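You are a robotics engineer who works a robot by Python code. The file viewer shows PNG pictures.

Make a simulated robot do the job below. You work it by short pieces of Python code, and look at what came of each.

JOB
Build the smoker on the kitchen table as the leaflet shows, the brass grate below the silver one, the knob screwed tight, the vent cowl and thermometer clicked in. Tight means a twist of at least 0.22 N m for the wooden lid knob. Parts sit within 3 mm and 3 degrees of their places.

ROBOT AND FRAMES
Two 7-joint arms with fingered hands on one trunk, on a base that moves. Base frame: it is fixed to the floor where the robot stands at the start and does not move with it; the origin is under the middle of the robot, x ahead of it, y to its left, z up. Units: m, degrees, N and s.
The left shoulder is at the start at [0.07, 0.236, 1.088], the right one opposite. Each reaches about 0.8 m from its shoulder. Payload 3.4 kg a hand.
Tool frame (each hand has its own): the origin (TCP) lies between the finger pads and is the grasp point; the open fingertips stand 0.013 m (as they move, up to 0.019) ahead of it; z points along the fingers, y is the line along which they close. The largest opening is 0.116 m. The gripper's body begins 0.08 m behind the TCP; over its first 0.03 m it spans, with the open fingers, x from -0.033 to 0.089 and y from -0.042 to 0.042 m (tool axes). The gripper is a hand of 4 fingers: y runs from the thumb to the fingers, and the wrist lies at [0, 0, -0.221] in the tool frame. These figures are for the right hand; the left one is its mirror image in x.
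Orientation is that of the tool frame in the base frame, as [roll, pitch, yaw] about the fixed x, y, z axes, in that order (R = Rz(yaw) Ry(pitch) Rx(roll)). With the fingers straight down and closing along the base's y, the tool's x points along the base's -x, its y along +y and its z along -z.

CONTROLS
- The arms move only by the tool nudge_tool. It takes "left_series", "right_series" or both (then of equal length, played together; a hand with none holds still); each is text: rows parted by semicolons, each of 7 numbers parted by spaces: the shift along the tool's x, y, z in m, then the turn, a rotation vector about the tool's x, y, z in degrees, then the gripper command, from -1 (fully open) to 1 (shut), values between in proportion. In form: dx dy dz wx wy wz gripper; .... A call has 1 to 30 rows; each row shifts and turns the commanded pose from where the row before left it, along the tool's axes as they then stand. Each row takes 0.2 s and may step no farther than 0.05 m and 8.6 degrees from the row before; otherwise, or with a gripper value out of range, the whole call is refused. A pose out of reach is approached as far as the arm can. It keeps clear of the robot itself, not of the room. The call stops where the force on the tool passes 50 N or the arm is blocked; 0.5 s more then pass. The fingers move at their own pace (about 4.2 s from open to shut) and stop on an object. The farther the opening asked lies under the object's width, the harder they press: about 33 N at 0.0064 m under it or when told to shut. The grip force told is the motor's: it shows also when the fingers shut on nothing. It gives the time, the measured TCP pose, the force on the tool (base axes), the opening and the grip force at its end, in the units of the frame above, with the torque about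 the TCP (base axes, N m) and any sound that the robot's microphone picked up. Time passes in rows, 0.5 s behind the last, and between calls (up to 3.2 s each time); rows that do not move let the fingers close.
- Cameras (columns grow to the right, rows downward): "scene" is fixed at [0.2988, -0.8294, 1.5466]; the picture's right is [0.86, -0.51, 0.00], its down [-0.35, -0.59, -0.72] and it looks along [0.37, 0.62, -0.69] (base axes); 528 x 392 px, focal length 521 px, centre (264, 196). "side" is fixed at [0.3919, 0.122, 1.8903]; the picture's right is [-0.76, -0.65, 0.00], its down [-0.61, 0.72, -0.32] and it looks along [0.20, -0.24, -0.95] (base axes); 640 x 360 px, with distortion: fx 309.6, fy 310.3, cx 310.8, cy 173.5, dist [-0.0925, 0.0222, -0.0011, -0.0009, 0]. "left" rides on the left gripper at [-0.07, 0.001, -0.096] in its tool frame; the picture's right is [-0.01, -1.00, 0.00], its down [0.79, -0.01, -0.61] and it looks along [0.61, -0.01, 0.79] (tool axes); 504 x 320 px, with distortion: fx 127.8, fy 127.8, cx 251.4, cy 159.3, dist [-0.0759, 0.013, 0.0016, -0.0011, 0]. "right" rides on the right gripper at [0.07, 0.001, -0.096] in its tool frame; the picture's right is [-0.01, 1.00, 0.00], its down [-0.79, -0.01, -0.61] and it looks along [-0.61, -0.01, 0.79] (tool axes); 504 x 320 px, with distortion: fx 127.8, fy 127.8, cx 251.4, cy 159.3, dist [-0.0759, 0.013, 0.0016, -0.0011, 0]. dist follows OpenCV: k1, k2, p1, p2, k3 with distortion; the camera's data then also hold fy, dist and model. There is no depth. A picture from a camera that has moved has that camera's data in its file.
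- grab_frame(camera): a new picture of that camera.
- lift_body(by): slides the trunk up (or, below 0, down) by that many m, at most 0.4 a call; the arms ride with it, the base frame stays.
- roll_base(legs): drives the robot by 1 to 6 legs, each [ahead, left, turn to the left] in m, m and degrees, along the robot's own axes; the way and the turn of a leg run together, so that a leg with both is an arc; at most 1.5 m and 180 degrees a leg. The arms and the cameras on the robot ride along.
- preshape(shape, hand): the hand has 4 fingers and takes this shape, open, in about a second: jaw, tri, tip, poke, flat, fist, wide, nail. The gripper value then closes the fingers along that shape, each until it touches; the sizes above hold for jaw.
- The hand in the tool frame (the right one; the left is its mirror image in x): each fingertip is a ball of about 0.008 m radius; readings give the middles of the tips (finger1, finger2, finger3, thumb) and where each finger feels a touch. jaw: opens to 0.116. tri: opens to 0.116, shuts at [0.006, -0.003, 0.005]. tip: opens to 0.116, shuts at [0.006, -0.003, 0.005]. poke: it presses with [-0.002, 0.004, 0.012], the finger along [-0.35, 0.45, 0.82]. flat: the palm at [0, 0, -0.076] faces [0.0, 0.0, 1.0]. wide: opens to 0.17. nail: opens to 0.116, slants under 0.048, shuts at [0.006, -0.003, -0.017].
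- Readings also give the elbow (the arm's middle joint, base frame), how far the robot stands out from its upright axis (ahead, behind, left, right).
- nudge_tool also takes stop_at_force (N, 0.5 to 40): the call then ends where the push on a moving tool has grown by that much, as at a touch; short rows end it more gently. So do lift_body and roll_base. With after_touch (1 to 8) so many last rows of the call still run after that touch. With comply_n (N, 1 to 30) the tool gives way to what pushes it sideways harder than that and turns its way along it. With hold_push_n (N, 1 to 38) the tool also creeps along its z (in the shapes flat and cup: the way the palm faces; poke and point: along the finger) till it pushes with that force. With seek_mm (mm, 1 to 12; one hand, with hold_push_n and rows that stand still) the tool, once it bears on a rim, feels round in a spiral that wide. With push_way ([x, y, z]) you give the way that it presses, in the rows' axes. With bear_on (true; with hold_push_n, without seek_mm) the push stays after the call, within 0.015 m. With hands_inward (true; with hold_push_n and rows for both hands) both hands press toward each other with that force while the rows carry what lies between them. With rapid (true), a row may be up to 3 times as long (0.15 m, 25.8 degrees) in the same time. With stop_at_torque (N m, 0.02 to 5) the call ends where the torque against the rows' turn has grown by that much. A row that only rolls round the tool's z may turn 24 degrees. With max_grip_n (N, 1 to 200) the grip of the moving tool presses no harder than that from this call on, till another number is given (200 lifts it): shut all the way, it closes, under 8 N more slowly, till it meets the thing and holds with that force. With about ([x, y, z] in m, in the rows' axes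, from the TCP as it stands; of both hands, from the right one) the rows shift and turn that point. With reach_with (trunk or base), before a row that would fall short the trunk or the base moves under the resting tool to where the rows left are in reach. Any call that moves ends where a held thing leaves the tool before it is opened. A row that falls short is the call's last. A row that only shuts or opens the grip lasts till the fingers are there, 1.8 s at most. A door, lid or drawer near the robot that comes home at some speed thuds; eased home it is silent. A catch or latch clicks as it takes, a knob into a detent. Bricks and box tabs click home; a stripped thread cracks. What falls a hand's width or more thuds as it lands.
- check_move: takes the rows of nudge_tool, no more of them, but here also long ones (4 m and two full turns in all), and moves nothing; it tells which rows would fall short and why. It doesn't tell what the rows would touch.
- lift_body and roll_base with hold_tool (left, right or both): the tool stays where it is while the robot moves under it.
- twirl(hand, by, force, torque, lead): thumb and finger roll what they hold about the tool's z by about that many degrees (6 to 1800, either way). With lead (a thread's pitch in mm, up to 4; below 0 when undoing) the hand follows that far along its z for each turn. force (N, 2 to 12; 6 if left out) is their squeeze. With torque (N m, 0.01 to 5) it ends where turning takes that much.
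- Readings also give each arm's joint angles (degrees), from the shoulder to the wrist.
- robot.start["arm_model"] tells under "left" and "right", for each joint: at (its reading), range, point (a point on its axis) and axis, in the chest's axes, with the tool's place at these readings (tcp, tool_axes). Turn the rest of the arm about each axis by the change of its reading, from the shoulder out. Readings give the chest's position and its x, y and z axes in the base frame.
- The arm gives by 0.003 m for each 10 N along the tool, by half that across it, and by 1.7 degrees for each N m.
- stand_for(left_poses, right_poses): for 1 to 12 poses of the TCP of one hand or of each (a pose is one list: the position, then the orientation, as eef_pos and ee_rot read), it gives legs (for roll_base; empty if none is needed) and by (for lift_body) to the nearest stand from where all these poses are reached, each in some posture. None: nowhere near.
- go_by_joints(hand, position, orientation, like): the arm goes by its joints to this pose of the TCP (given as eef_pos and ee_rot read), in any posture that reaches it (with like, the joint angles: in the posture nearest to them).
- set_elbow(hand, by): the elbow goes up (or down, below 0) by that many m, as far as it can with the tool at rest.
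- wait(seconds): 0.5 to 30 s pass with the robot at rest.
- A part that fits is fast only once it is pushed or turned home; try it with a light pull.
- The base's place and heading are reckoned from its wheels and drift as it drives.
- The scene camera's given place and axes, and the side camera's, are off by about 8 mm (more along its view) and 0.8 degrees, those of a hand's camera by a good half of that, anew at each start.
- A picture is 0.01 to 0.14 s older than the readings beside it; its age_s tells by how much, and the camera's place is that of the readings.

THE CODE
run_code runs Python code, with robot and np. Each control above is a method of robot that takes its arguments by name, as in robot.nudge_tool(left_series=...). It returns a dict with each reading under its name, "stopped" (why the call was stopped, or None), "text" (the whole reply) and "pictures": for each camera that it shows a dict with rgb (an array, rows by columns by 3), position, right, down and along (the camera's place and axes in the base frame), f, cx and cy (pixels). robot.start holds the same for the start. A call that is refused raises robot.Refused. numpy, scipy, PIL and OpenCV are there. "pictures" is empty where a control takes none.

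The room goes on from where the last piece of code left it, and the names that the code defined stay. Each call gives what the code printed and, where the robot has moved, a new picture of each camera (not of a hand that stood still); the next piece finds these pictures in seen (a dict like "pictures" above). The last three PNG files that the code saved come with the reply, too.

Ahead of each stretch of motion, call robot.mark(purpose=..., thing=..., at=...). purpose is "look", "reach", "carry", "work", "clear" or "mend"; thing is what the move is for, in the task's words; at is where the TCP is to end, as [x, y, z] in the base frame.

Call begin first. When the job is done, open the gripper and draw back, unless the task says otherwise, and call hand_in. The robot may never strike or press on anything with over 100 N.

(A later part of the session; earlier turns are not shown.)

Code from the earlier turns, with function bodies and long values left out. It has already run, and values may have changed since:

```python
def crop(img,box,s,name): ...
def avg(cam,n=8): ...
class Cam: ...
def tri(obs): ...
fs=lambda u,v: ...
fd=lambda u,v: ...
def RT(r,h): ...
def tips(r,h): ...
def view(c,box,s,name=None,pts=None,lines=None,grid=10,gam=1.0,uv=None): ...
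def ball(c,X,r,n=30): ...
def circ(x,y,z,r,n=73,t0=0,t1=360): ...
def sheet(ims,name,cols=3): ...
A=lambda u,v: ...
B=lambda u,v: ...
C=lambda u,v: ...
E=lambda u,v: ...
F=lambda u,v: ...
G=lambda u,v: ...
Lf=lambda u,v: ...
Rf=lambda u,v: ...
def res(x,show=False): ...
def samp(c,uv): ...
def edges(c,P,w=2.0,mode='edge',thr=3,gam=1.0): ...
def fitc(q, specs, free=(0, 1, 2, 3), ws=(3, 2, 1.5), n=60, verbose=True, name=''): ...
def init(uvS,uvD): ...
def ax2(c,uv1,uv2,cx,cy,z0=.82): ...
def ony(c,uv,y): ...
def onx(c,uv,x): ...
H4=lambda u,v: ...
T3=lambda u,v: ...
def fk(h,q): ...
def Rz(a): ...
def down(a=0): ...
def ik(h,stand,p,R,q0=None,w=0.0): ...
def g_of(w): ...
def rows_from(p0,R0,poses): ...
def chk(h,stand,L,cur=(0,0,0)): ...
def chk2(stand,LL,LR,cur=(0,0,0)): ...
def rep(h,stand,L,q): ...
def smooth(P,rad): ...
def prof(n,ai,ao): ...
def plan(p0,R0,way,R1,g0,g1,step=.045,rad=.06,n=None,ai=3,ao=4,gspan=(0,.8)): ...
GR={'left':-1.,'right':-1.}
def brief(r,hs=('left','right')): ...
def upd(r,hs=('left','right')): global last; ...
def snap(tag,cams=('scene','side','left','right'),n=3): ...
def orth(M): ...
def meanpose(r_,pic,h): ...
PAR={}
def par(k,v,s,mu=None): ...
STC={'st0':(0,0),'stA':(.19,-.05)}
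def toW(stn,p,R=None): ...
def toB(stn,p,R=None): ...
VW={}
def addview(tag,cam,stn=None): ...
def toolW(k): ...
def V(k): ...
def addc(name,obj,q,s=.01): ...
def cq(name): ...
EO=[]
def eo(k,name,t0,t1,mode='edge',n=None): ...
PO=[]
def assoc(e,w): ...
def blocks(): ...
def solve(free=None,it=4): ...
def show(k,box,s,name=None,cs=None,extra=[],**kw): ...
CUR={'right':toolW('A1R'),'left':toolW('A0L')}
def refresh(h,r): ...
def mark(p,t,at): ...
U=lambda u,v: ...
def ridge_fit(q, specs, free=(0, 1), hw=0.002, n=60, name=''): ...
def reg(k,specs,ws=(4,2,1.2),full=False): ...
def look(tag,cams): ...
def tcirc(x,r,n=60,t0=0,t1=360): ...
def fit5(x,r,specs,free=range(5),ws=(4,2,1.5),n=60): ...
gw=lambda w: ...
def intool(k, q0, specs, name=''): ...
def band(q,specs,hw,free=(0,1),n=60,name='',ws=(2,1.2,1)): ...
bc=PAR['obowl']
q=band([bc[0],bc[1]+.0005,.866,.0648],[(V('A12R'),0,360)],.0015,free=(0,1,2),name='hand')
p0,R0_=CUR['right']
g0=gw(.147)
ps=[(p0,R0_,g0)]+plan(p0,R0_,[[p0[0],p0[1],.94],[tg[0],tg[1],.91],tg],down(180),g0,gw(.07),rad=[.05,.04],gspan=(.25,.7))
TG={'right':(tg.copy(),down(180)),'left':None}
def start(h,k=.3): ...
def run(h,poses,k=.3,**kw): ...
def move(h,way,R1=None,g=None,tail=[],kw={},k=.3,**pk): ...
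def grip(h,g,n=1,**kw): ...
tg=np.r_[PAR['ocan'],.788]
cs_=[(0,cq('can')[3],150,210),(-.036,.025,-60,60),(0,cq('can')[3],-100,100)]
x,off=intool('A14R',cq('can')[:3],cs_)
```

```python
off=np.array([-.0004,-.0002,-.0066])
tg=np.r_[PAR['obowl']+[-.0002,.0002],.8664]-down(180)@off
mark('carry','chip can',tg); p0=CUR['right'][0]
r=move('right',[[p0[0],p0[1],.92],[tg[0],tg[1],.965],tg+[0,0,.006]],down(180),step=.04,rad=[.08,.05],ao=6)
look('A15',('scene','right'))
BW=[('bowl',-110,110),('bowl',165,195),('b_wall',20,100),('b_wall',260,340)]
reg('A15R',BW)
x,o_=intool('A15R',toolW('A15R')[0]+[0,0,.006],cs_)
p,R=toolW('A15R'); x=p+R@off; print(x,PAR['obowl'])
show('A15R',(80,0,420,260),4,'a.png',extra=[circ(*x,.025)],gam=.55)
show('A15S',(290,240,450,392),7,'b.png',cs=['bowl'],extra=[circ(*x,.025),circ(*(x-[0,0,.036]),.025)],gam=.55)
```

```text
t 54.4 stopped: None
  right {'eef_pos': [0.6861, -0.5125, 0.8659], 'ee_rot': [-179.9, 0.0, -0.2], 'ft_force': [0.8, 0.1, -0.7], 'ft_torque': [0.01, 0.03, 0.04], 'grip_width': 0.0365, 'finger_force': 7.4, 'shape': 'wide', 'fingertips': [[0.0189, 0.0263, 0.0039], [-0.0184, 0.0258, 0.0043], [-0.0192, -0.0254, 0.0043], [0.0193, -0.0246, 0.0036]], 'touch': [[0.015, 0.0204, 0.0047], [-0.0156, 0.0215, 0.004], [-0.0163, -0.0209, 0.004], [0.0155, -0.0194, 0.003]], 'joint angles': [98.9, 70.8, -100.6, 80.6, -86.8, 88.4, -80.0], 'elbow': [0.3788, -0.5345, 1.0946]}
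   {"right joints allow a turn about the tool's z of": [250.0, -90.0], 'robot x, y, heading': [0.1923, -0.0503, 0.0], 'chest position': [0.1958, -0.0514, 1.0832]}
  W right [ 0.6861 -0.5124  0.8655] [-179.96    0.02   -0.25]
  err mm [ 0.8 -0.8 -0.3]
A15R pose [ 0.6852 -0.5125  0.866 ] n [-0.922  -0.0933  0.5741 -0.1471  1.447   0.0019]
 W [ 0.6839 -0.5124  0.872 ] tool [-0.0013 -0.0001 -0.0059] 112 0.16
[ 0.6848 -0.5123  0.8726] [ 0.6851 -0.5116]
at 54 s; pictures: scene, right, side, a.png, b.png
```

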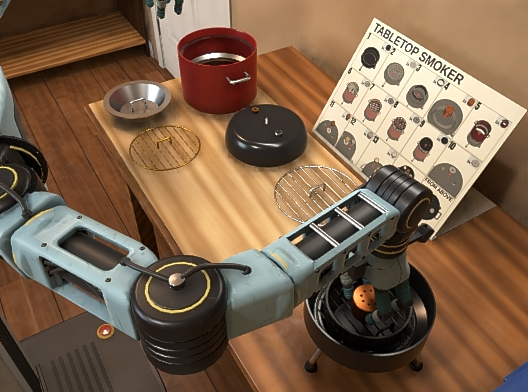

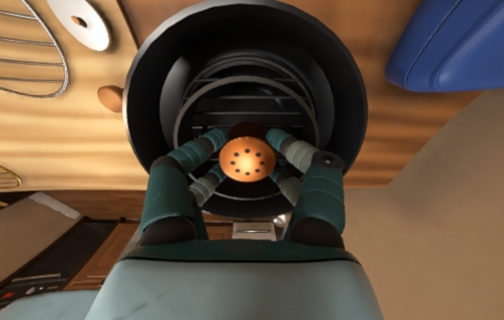

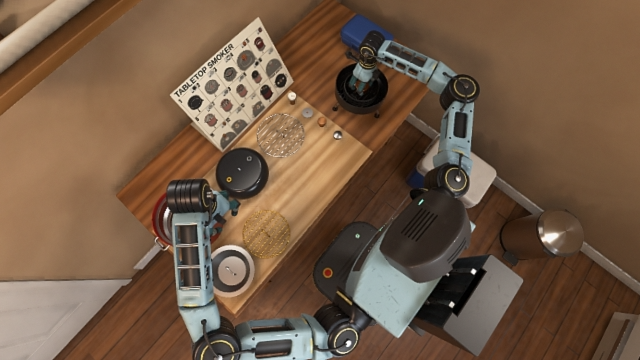

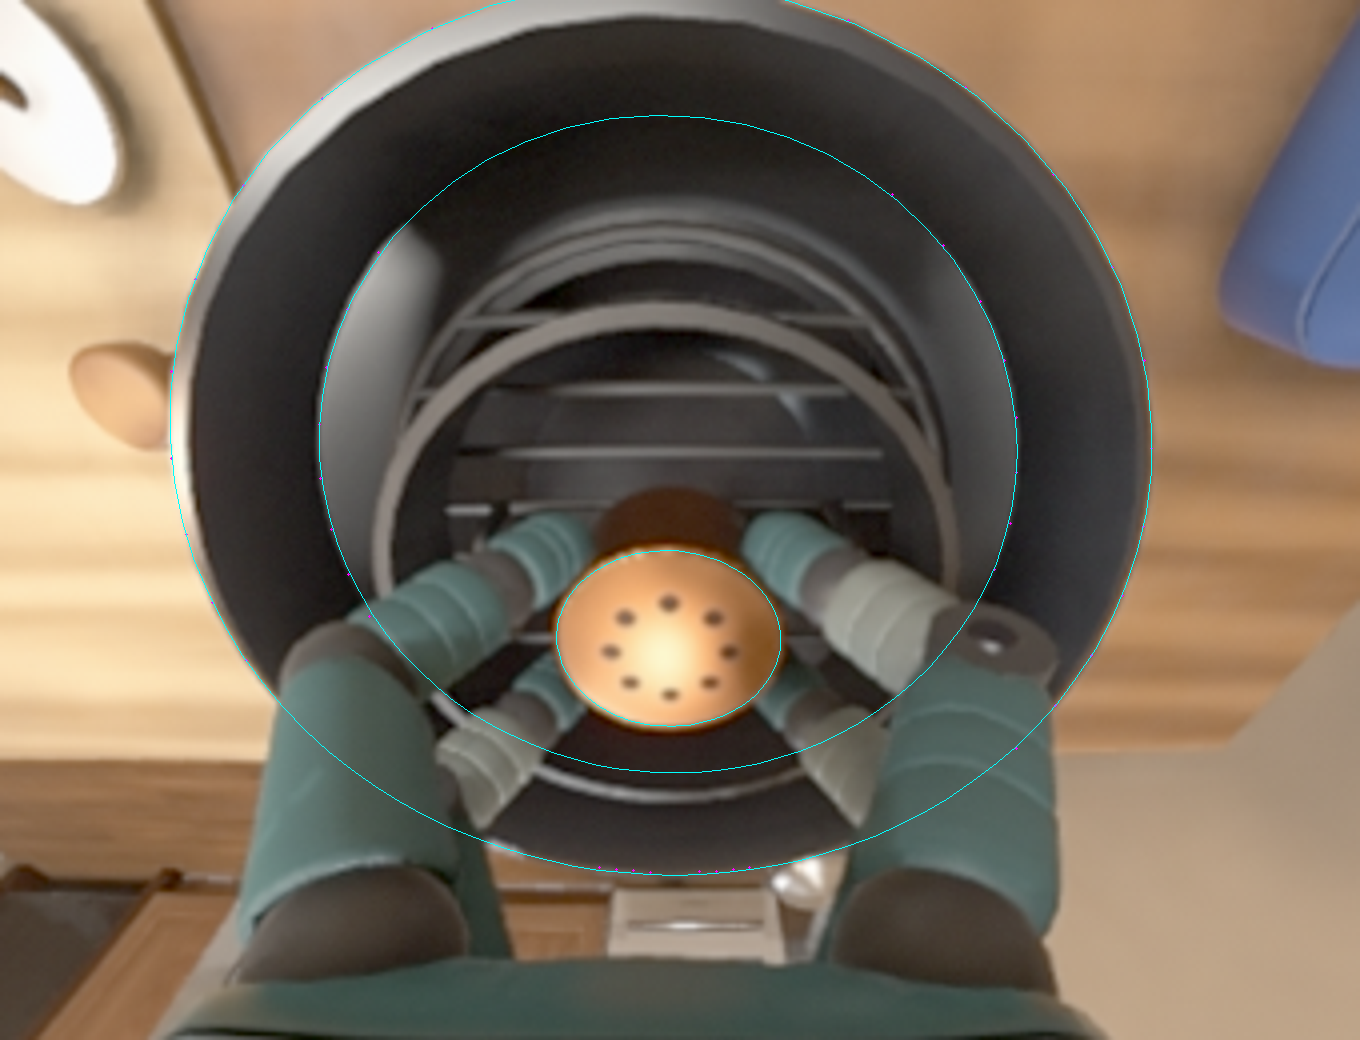

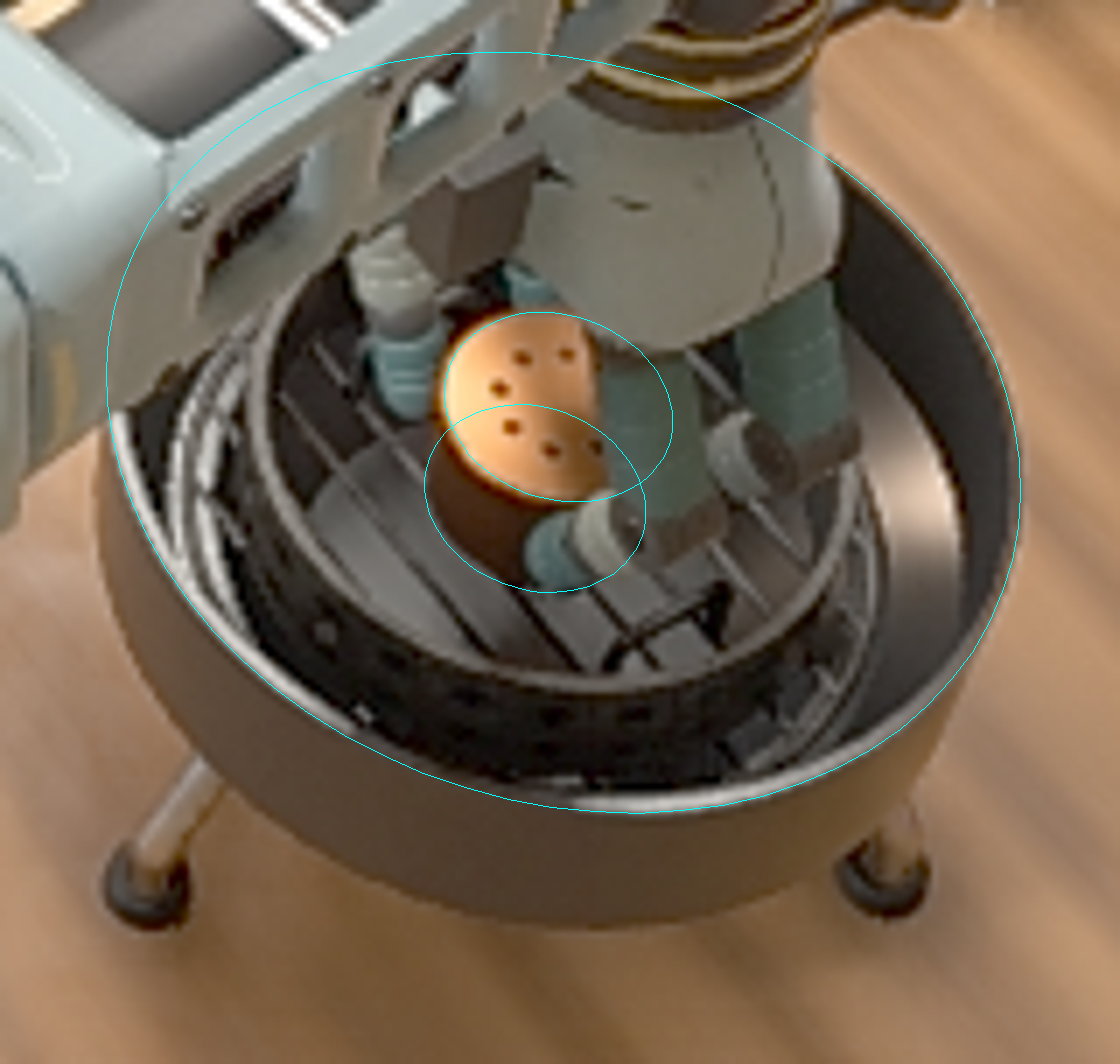

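```python
CUR['right']=toolW('A15R')
tg=np.r_[PAR['obowl']+[.0004,.0001],.8592]
mark('carry','chip can',tg)
r=move('right',[tg],down(180),n=3,kw=dict(stop_at_force=3))
mark('clear','chip can',tg)
grip('right',gw(.05))
def run2(PL,PR,k=.3,**kw):
    r=robot.nudge_tool(left_series=rows_from(*start('left',k),PL),right_series=rows_from(*start('right',k),PR),**kw); upd(r)
    for h,ps in(('left',PL),('right',PR)):
        GR[h]=ps[-1][2]; refresh(h,r); TG[h]=None if (r['stopped'] or 'hold_push_n' in kw or 'comply_n' in kw) else (np.array(ps[-1][0]),ps[-1][1]); print('  err mm',np.round((CUR[h][0]-ps[-1][0])*1000,1))
    return r
refresh('left',r)
drv=np.array([.07,.27,0]); ob=np.r_[PAR['obody'],.945]; print(ob)
tR=ob+[0,-.0965,0]-drv; tL=ob+[0,.0965,0]-drv
p0,R0_=start('right')
PR=plan(p0,R0_,[[p0[0],p0[1],.95],tR],down(180),GR['right'],gw(.032),rad=.06,gspan=(.3,.8))
PL=plan(*start('left'),[tL],down(0),GR['left'],g_of(.032),n=len(PR))
print(robot.check_move(left_series=rows_from(*start('left'),PL),right_series=rows_from(*start('right'),PR))['text'])
mark('reach','smoker body',tR)
r=run2(PL,PR)
look('A16',('scene','side','left','right'))
show('A16S',(290,240,450,392),7,'b.png',cs=['bowl'],extra=[circ(*PAR['obowl'],.8664,.025),circ(*PAR['obowl'],.8304,.025),circ(*PAR['obowl'],.866,.0648)],gam=.55)
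fitc([*PAR['obowl'],.8664,.0252],[(V('A16S'),0,360,'edge')],free=(0,1,3),ws=(1.5,1),name='can')
```

```text
t 55.6 stopped: None
  right {'eef_pos': [0.6853, -0.5122, 0.8591], 'ee_rot': [-179.9, 0.0, -0.2], 'ft_force': [-0.5, -0.1, -0.6], 'ft_torque': [-0.03, 0.0, 0.02], 'grip_width': 0.0365, 'finger_force': 8.0, 'shape': 'wide', 'fingertips': [[0.0189, 0.0263, 0.0039], [-0.0184, 0.0258, 0.0043], [-0.0192, -0.0254, 0.0043], [0.0193, -0.0246, 0.0036]], 'touch': [[0.0155, 0.0202, 0.0043], [-0.0162, 0.021, 0.0032], [-0.0154, -0.0203, 0.0036], [0.0157, -0.0201, 0.0038]], 'joint angles': [98.1, 70.7, -100.8, 80.7, -86.9, 87.3, -79.9], 'elbow': [0.3794, -0.5353, 1.0992]}
   {"right joints allow a turn about the tool's z of": [250.0, -90.0], 'robot x, y, heading': [0.1923, -0.0503, 0.0], 'chest position': [0.1957, -0.0514, 1.0832]}
  W right [ 0.6852 -0.5119  0.859 ] [179.99   0.02  -0.27]
  err mm [-0.3 -0.4 -0.2]
t 56.6 stopped: None
  right {'eef_pos': [0.6853, -0.5122, 0.8594], 'ee_rot': [-179.9, 0.0, -0.2], 'ft_force': [-0.5, 0.1, -0.2], 'mean force': [-0.13, 0.03, -0.07], 'ft_torque': [0.0, 0.0, -0.03], 'grip_width': 0.05, 'finger_force': 0.1, 'shape': 'wide', 'fingertips': [[0.0188, 0.0328, 0.0032], [-0.0195, 0.0336, 0.0037], [-0.0192, -0.0326, 0.0051], [0.0192, -0.0318, 0.0043]], 'joint angles': [98.1, 70.7, -100.7, 80.7, -86.9, 87.4, -79.9], 'elbow': [0.3794, -0.5353, 1.0992]}
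   {"right joints allow a turn about the tool's z of": [250.0, -90.0], 'robot x, y, heading': [0.1923, -0.0503, 0.0], 'chest position': [0.1957, -0.0513, 1.0832]}
  W right [ 0.6852 -0.5119  0.8593] [179.99   0.01  -0.26]
  err mm [-0.3 -0.4  0.1]
  W left [0.6598 0.17   1.08  ] [ 179.88   -0.02 -179.86]
[0.8214 0.2629 0.945 ]
every row is in reach
left fingertips at the last pose, as now bent (base frame): [[0.772, 0.118, 0.941], [0.734, 0.118, 0.941], [0.733, 0.062, 0.941], [0.771, 0.062, 0.942]]
right fingertips at the last pose, as now bent (base frame): [[0.771, -0.137, 0.941], [0.733, -0.137, 0.941], [0.733, -0.071, 0.939], [0.771, -0.072, 0.941]]
t 60.5 stopped: None
  left {'eef_pos': [0.7537, 0.0901, 0.9458], 'ee_rot': [-180.0, -0.1, -179.9], 'ft_force': [0.8, 0.4, 0.0], 'ft_torque': [0.01, 0.01, 0.01], 'grip_width': 0.0314, 'finger_force': 0.0, 'shape': 'jaw', 'fingertips': [[-0.0195, 0.0234, 0.0051], [0.0183, 0.0238, 0.0053], [0.0193, -0.0239, 0.0049], [-0.0186, -0.0238, 0.0058]], 'joint angles': [106.5, 25.5, -100.4, 70.5, -75.1, 91.9, -46.1], 'elbow': [0.5119, 0.2788, 1.1529]}
  right {'eef_pos': [0.7509, -0.1023, 0.944], 'ee_rot': [-180.0, -0.1, 0.1], 'ft_force': [-0.7, 1.5, -0.4], 'ft_torque': [0.0, -0.02, 0.01], 'grip_width': 0.0323, 'finger_force': 0.2, 'shape': 'wide', 'fingertips': [[0.0196, 0.0239, 0.0042], [-0.0188, 0.0241, 0.0055], [-0.0193, -0.0244, 0.0047], [0.0192, -0.025, 0.0049]], 'joint angles': [102.8, 12.2, -95.0, 62.0, -78.1, 93.7, -40.4], 'elbow': [0.5304, -0.3132, 1.1439]}
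   {"left joints allow a turn about the tool's z of": [120.0, -230.0], "right joints allow a turn about the tool's z of": [220.0, -130.0], 'robot x, y, heading': [0.1923, -0.0502, 0.0], 'chest position': [0.1967, -0.0484, 1.0846]}
  W left [0.7527 0.09   0.9458] [ 179.99   -0.04 -179.88]
  err mm [1.3 0.6 0.8]
  W right [ 0.7502 -0.1022  0.9445] [179.99  -0.12   0.2 ]
  err mm [-1.1  1.4 -0.5]
can [ 0.684  -0.5119  0.8664  0.0253] n 59 mad 0.1
at 61 s; pictures: scene, right, left, side, b.png
```

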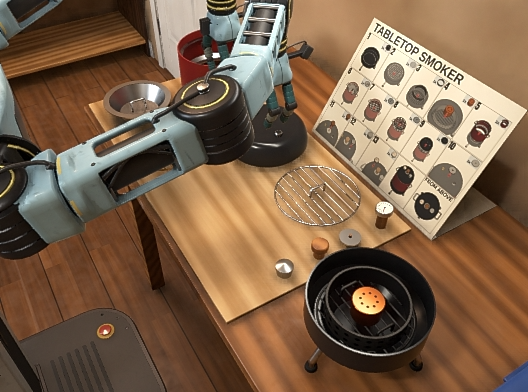

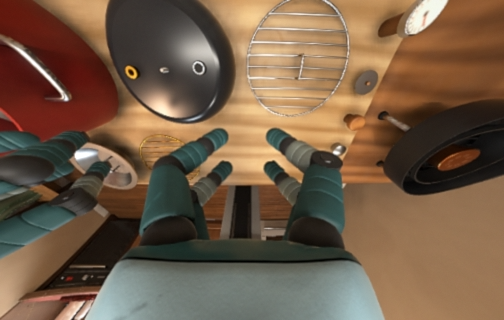

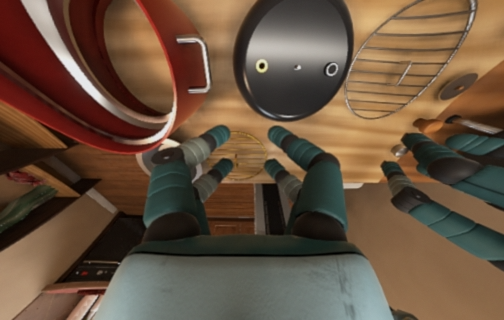

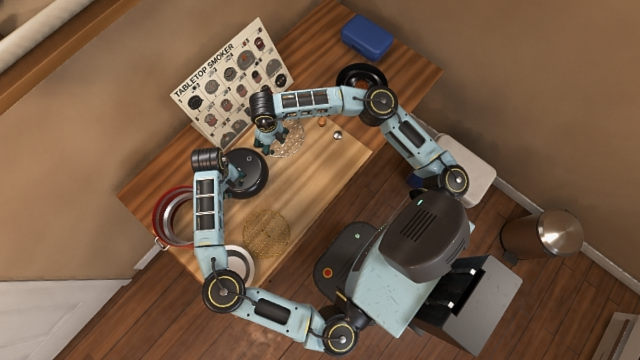

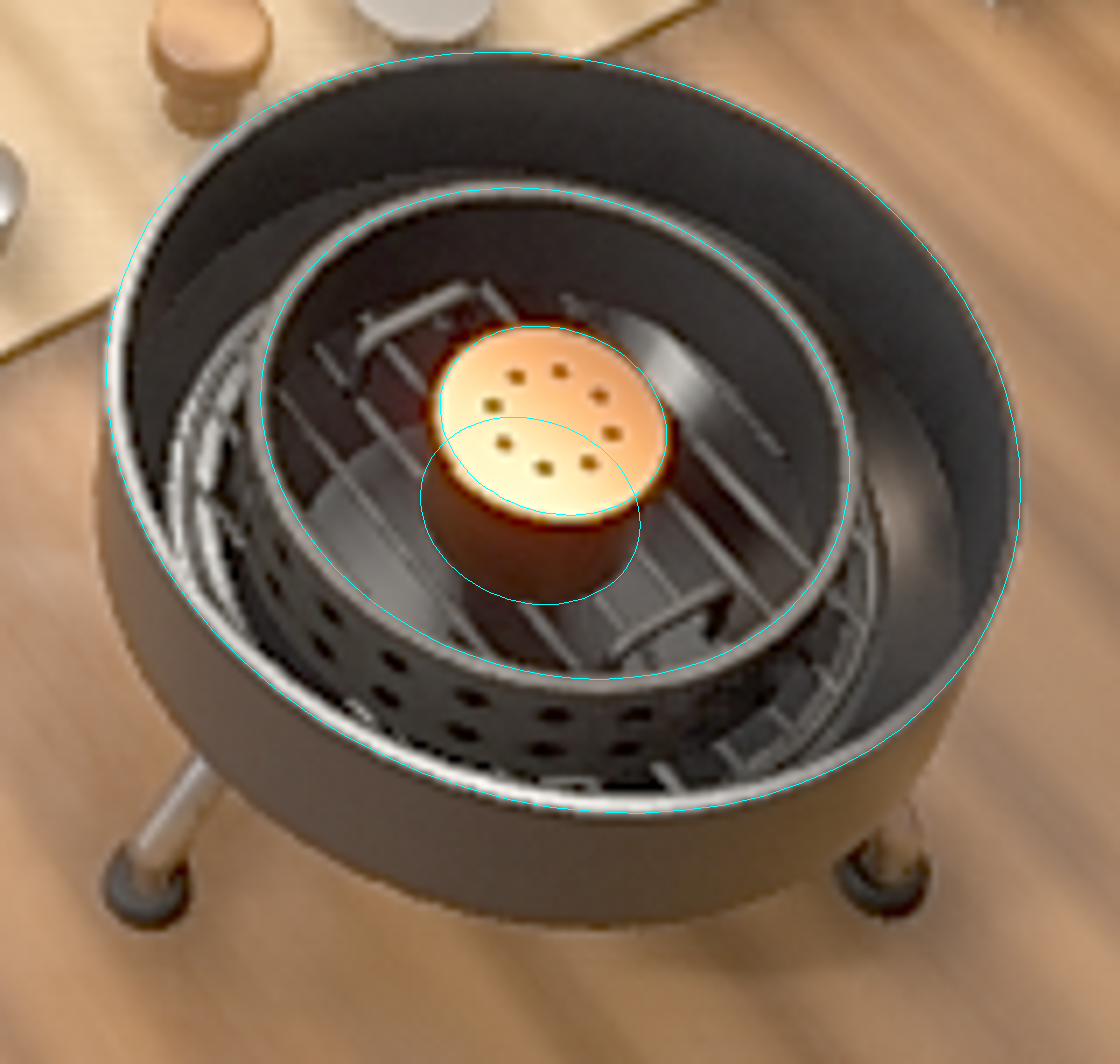

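```python
reg('A16L',[('lid',130,300),('bodyb',240,330),('body',150,230),('washer',0,360)],ws=(3,1.5))
reg('A16R',[('lid',170,320),('washer',0,360),('bodyb',230,300),('b_outbot',40,130),('thermo',100,260),('cowl',-100,100)],ws=(3,1.5),full=True)
for k in('right','left','stA','obody','cbody','cbodyb','olid','clid','owasher','cwasher','othermo','cthermo','obowl'): print(k,PAR[k])
show('A16L',(0,0,504,200),3.2,'a.png',gam=.7)
show('A16R',(0,0,504,200),3.2,'b.png',gam=.7)
sheet([view(V('A16L'),(240,40,360,90),12,grid=10,gam=.8),view(V('A16R'),(110,45,230,95),12,grid=10,gam=.8)],'c.png',1)
```

```text
A16L pose [0.7523 0.0893 0.946 ] n [-0.3729 -0.7045  0.1977  1.0697 -0.3299  2.3241]
A16R pose [ 0.7512 -0.1024  0.9447] n [ 0.9585 -0.228   0.2328 -1.1388 -1.4475 -0.527 ]
right [ 0.0031 -0.0018 -0.0009 -0.003   0.0037 -0.0024]
left [ 0.002   0.0009  0.0001 -0.0049  0.0028 -0.002 ]
stA [-0.0004  0.0004 -0.    ]
obody [0.8215 0.264 ]
cbody [0.9008 0.0987]
cbodyb [0.7629 0.0988]
olid [0.8211 0.0211]
clid [0.765  0.0986]
owasher [ 0.8024 -0.3311]
cwasher [0.7693 0.0218]
othermo [ 0.8825 -0.3311]
cthermo [0.8098 0.0167]
obowl [ 0.6851 -0.5115]
at 61 s; pictures: a.png, b.png, c.png
```

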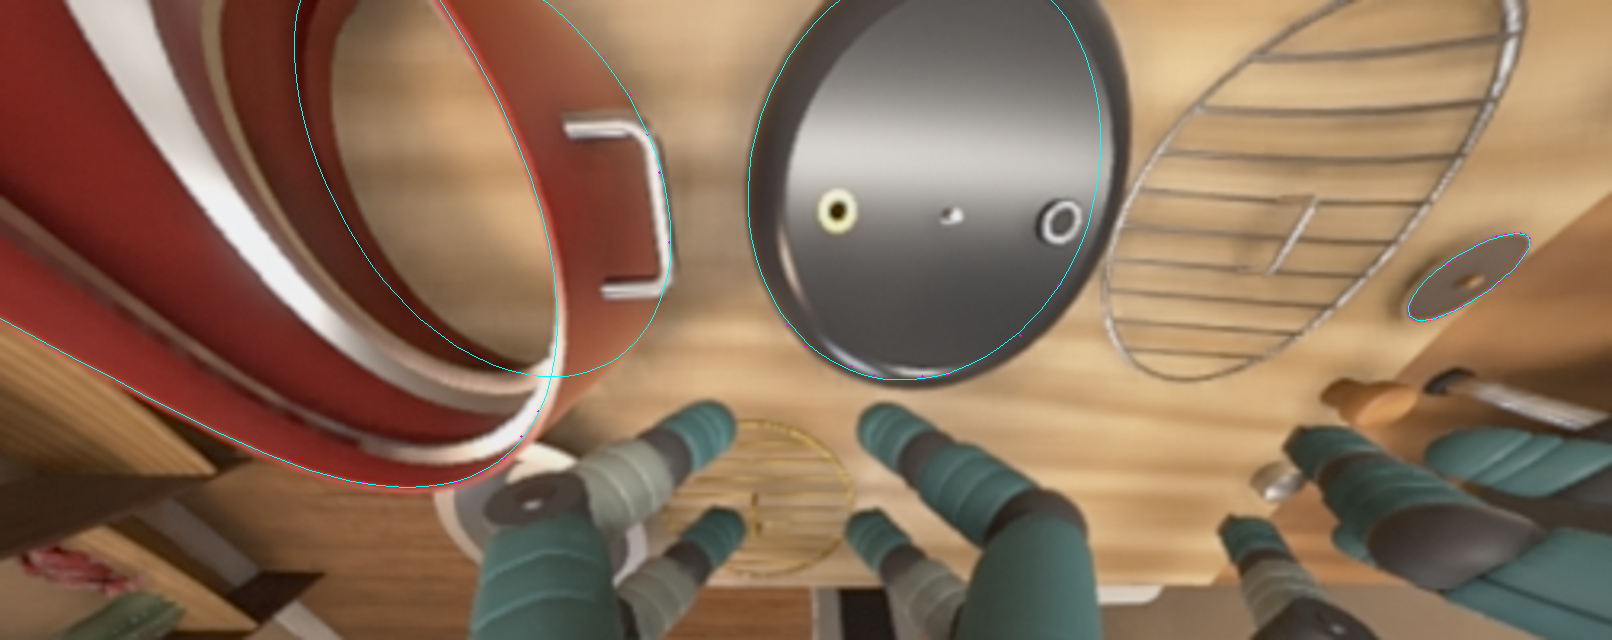

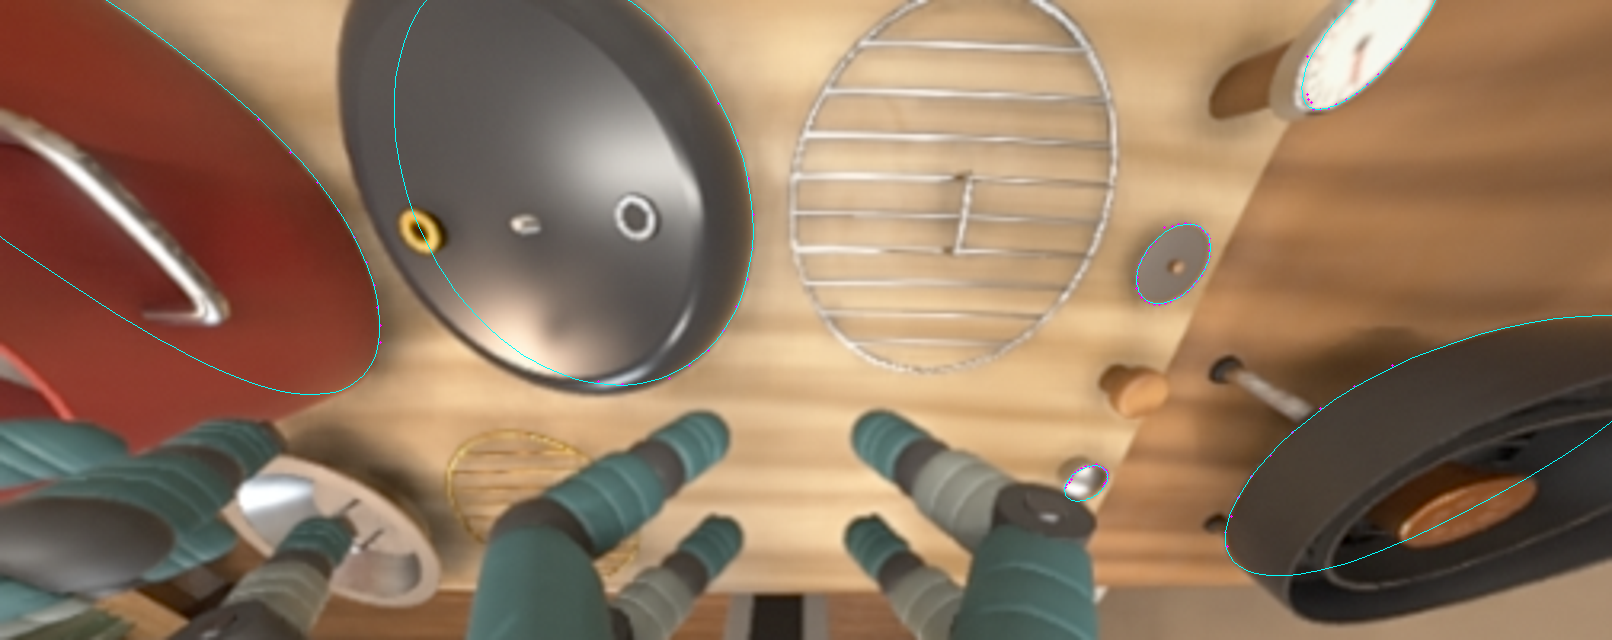

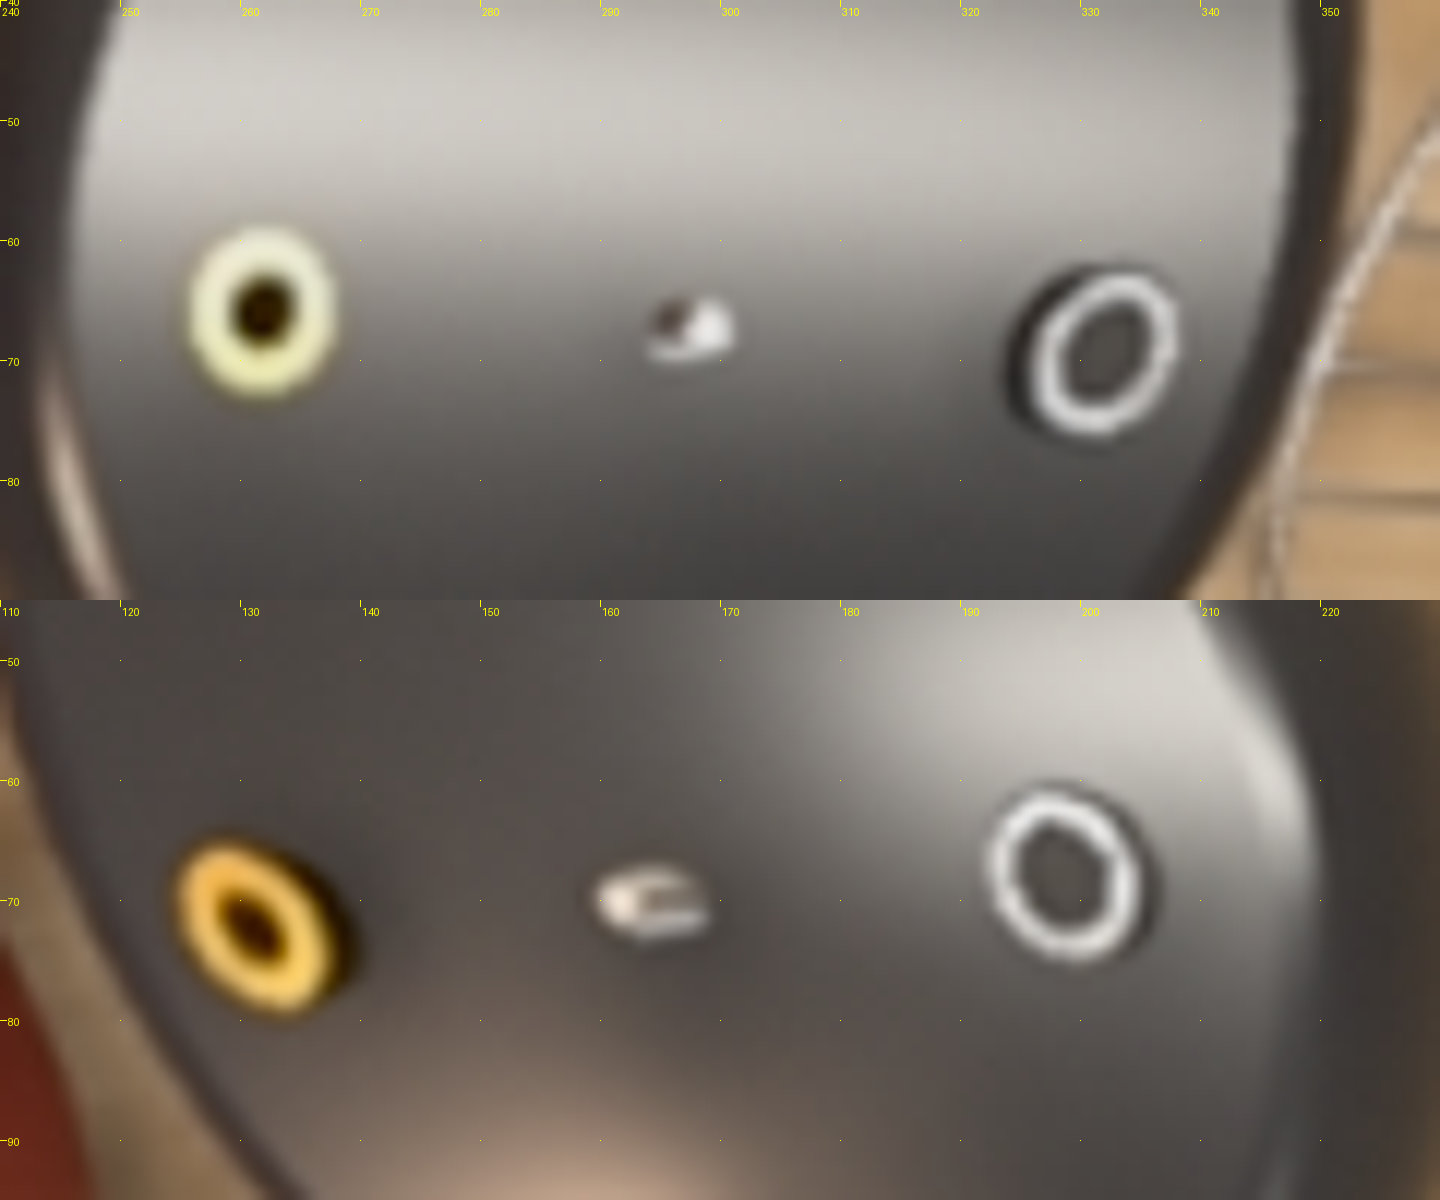

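```python
EO[:]=[e for e in EO if not(e['k']=='A16L' and e['name'] in('lid','bodyb','body')) and not(e['k']=='A16R' and e['name']=='lid')]
UL=lambda u,v:np.array([240+u/12,40+v/12]); UR=lambda u,v:np.array([110+u/12,45+(v-600)/12])
par('pstud',[.821,.021,.831],.02,[.821,.021,.831]); par('pstudb',[.821,.021,.814],.02,[.821,.021,.814])
PO+=[('A16L','pbs',UL(263,312),.15),('A16R','pbs',UR(254,930),.15),('A16L','pvs',UL(1106,355),.15),('A16R','pvs',UR(1063,878),.15),
('A16L','pstud',UL(709,326),.25),('A16R','pstud',UR(618,902),.25),('0S','pstud',np.array(E(1212,637)),.4),('A16L','pstudb',UL(672,336),.5),('A16R','pstudb',UR(684,906),.5),('0S','pstudb',np.array(E(1212,675)),.5),
('A16R','pfoot2',np.array([1225,370])/3.2,.5),('A16L','pfoot2',np.array([1448,382])/3.2,.7),
('A0L','pbs',np.array([100+802/4,47/4]),.3),('A0L','pvs',np.array([100+1008/4,60/4]),.3)]
reg('A16L',[('lid',30,130),('body',120,200)],ws=(3,1.5)); reg('A16R',[('lid',215,320)],ws=(2,1.5),full=True)
for k in('right','left','stA','obody','cbody','cbodyb','olid','clid','owasher','othermo','obowl','pbs','pvs','pstud','pstudb'): print(k,PAR[k])
cc=[V('A16L'),V('A16R')]
for nm,pn,r0 in[('bs out','pbs',.009),('bs in','pbs',.004),('vs out','pvs',.009),('vs in','pvs',.006)]:
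    fitc([*PAR[pn],r0],[(c,0,360,'edge') for c in cc],free=[3],ws=(1,.8),name=nm)
band([*PAR['osg'],.7605,.0913],[(cc[0],90,270),(cc[1],30,330)],.002,free=(0,1,3),name='sg')
mark('reach','smoker body',[.8214,.166,.945])
upd(robot.roll_base(legs=[[.07,.27,0]]))
par('stC',PAR['stA'],[.004,.004,.008]); STC['stC']=(.26,.22); STN='stC'; TG={'left':None,'right':None}
look('C0',('scene','side','left','right'))
show('C0L',(0,0,504,240),3.2,'a.png',gam=.7,cs=['body','bodyb','pan','pani'])
show('C0R',(0,0,504,240),3.2,'b.png',gam=.7,cs=['body','bodyb','pan','lid'],pts=[PAR['pbs'],PAR['pvs'],PAR['pstud']])
```

```text
A16L pose [0.7527 0.0893 0.9452] n [-0.0586 -0.6945 -0.5499 -0.2618  0.1526  0.7476]
A16R pose [ 0.7513 -0.1024  0.9448] n [ 0.9963 -0.0942  0.3264 -1.267  -1.5941 -0.6606]
right [ 0.0031 -0.0017 -0.001  -0.0027  0.0038 -0.0023]
left [ 0.0019  0.0008  0.0002 -0.0047  0.0031 -0.0015]
stA [-0.0003  0.0004 -0.0002]
obody [0.8214 0.2635]
cbody [0.9016 0.0985]
cbodyb [0.7638 0.0991]
olid [0.8215 0.0216]
clid [0.7654 0.0991]
owasher [ 0.8024 -0.3312]
othermo [ 0.8825 -0.3312]
obowl [ 0.685  -0.5116]
pbs [0.8211 0.0733 0.8229]
pvs [ 0.8214 -0.0307  0.8229]
pstud [0.8215 0.0214 0.8292]
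pstudb [0.8204 0.0213 0.8147]
bs out [0.8211 0.0733 0.8229 0.0083] n 120 mad 0.1
bs in [0.8211 0.0733 0.8229 0.0038] n 120 mad 0.1
vs out [ 0.8214 -0.0307  0.8229  0.0086] n 120 mad 0.11
vs in [ 0.8214 -0.0307  0.8229  0.0056] n 120 mad 0.1
sg [ 0.822  -0.1917  0.7605  0.0914] 61 0.13
t 62.8 stopped: None
  left {'eef_pos': [0.8216, 0.3473, 0.9461], 'ee_rot': [-180.0, -0.1, 180.0], 'ft_force': [-0.3, -1.6, -0.4], 'ft_torque': [0.02, 0.0, 0.02], 'grip_width': 0.0314, 'finger_force': 0.1, 'shape': 'jaw', 'fingertips': [[-0.0195, 0.0234, 0.0051], [0.0183, 0.0238, 0.0053], [0.0193, -0.0239, 0.0049], [-0.0186, -0.0238, 0.0058]], 'joint angles': [106.4, 25.3, -100.4, 70.2, -75.1, 92.0, -46.2], 'elbow': [0.5795, 0.5329, 1.1497]}
  right {'eef_pos': [0.8187, 0.1543, 0.944], 'ee_rot': [179.9, 0.0, 0.0], 'ft_force': [-0.1, 0.1, -1.3], 'ft_torque': [0.03, 0.03, 0.02], 'grip_width': 0.0323, 'finger_force': 0.0, 'shape': 'wide', 'fingertips': [[0.0196, 0.0239, 0.0042], [-0.0188, 0.0241, 0.0055], [-0.0193, -0.0244, 0.0047], [0.0192, -0.025, 0.0049]], 'joint angles': [102.8, 12.3, -95.0, 62.1, -78.1, 93.7, -40.4], 'elbow': [0.5955, -0.0591, 1.142]}
   {'robot x, y, heading': [0.2624, 0.2058, -0.1], 'chest position': [0.2631, 0.2097, 1.0835]}
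at 63 s; pictures: scene, right, left, side, a.png, b.png
```

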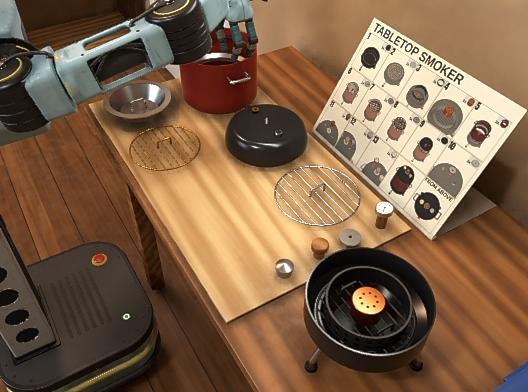

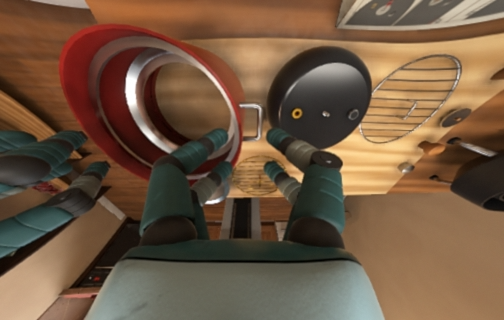

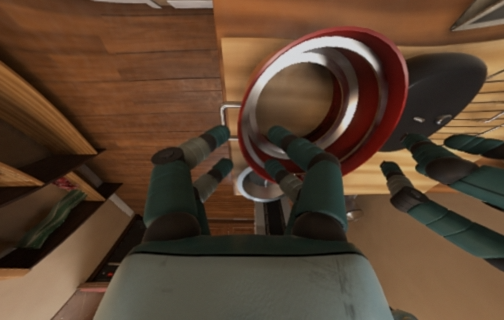

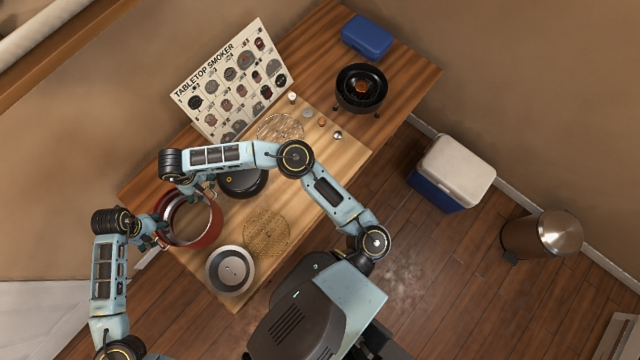

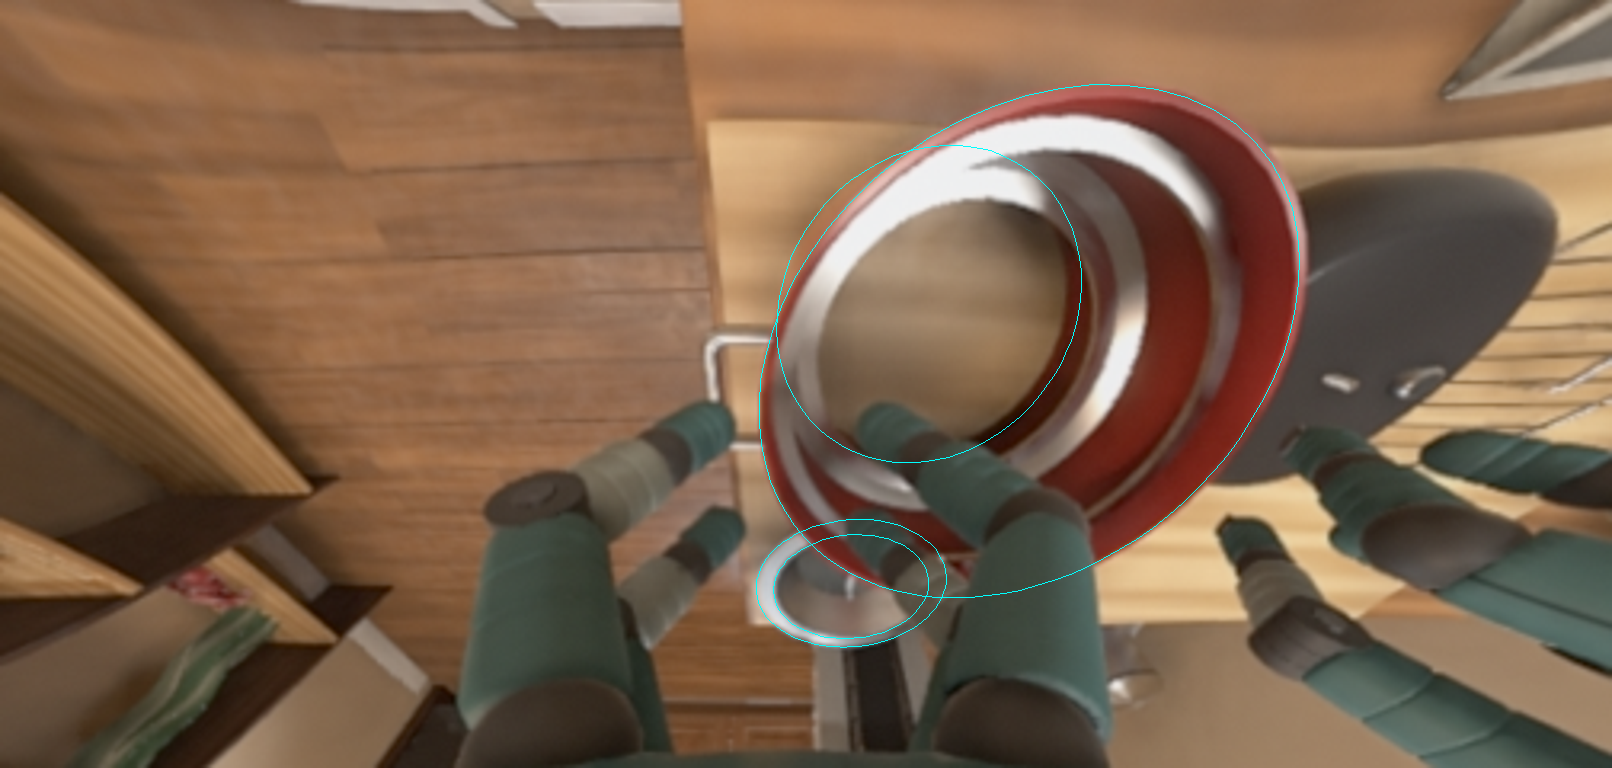

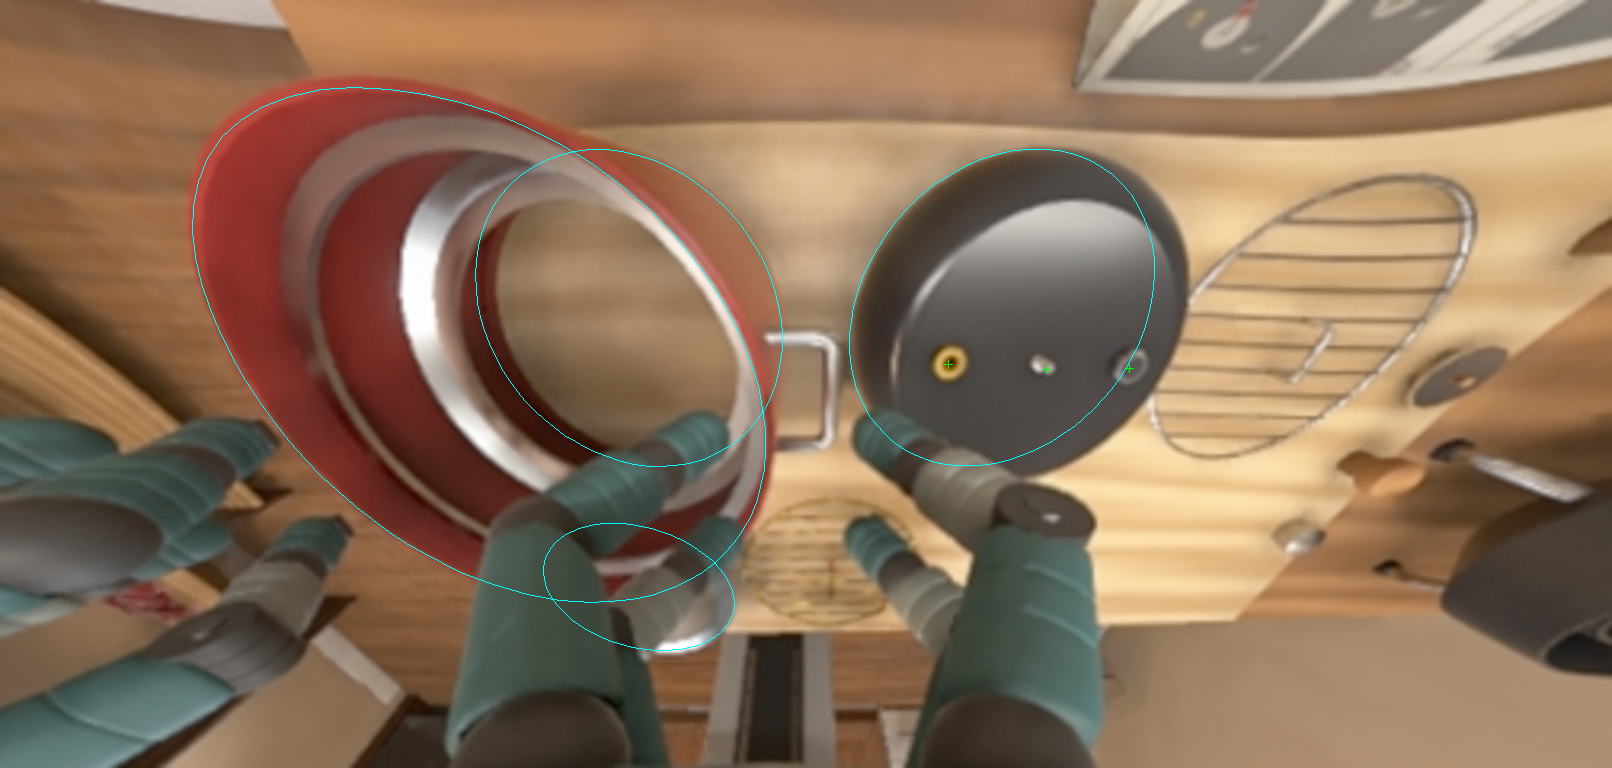

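```python
EO[:]=[e for e in EO if e['name']!='body' or e['k'] in('0S','0D')]
addc('bodyo','body',[*PAR['obody'],.902,.1])
PO+=[('C0R','pbs',np.array([950,363])/3.2,.3),('C0R','pvs',np.array([1132,366])/3.2,.4),('C0R','pfoot2',np.array([1452,450])/3.2,.7),('C0R','pfoot1',np.array([1389,568])/3.2,.7),('C0R','pb_nr',np.array([1238,620])/3.2,.7),('C0L','pb_nl',np.array([751,624])/3.2,.7)]
def reg2(sp,free,ws=(4,2,1.2)):
    n0=len(EO)
    for k,specs in sp.items():
        for s in specs: eo(k,*s)
    for w in ws:
        for e in EO[n0:]: assoc(e,w)
        solve(free,it=3)
    for k in sp:
        if VW[k]['kind'] in('left','right'): print(k,'pose',toolW(k)[0],'n',PAR['n'+k]*1000)
reg2({'C0L':[('bodyo',-120,130),('pan',40,200)],'C0R':[('bodyo',-10,150),('lid',20,120),('bodyb',-70,-10),('washer',0,360)]},None)
for k in('right','left','stC','obody','cbodyo','cbodyb','olid','obowl'): print(k,PAR[k])
cl,cr=V('C0L'),V('C0R'); x,y=PAR['obody']; T=lambda u,v:np.array([u,v])/3.2
LG={}
for nm,a,b in [('u top',T(281,265),T(470,118)),('u in',T(319,280),T(440,150)),('l top',T(398,280),T(480,155)),('l mid',T(436,285),T(505,178)),('l in',T(453,290),T(530,198))]:
    z,rr=ax2(cr,a,b,x,y); LG[nm]=fitc([x,y,z,rr],[(cr,30,150,'edge'),(cl,-130,-20,'edge')],free=[2,3],ws=(2,1.2,1),name=nm+str(np.round([z,rr],4)))
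print('handles',cr.onz(T(832,340),.868),cr.onz(T(830,445),.868),cr.onz(T(775,337),.868),cr.onz(T(785,445),.868),cl.onz(T(712,342),.868),cl.onz(T(750,339),.868),cl.onz(T(745,443),.868))
ex=[circ(*q) for q in LG.values()]
show('C0R',(40,0,300,200),5,'b.png',gam=.7,extra=ex)
```

```text
C0L pose [0.8207 0.3489 0.946 ] n [ 0.5291 -0.1333  0.3029  0.1615  0.2588  0.2897]
C0R pose [0.8177 0.1561 0.9444] n [-0.5402  0.1672  0.1138  0.1494 -0.0842  0.2693]
right [ 0.0031 -0.0016 -0.001  -0.0022  0.004  -0.0025]
left [ 0.0019  0.0003 -0.0002 -0.0061  0.0035 -0.0016]
stC [-0.0005  0.0015  0.0009]
obody [0.8211 0.2635]
cbodyo [0.9022 0.0997]
cbodyb [0.7639 0.099 ]
olid [0.8214 0.0216]
obowl [ 0.685  -0.5116]
u top[0.8832 0.0955] [0.8211 0.2635 0.8841 0.0949] n 99 mad 0.16
u in[0.878  0.0884] [0.8211 0.2635 0.8797 0.0875] n 105 mad 0.2
l top[0.8335 0.0934] [0.8211 0.2635 0.8304 0.0947] n 117 mad 0.2
l mid[0.8173 0.0872] [0.8211 0.2635 0.821  0.086 ] n 110 mad 0.2
l in[0.8199 0.0773] [0.8211 0.2635 0.8166 0.0756] n 108 mad 0.16
handles [0.8443 0.141  0.868 ] [0.7958 0.1403 0.868 ] [0.8456 0.1642 0.868 ] [0.7959 0.1616 0.868 ] [0.8427 0.3852 0.868 ] [0.844  0.3693 0.868 ] [0.7953 0.3748 0.868 ]
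at 63 s; pictures: b.png
```

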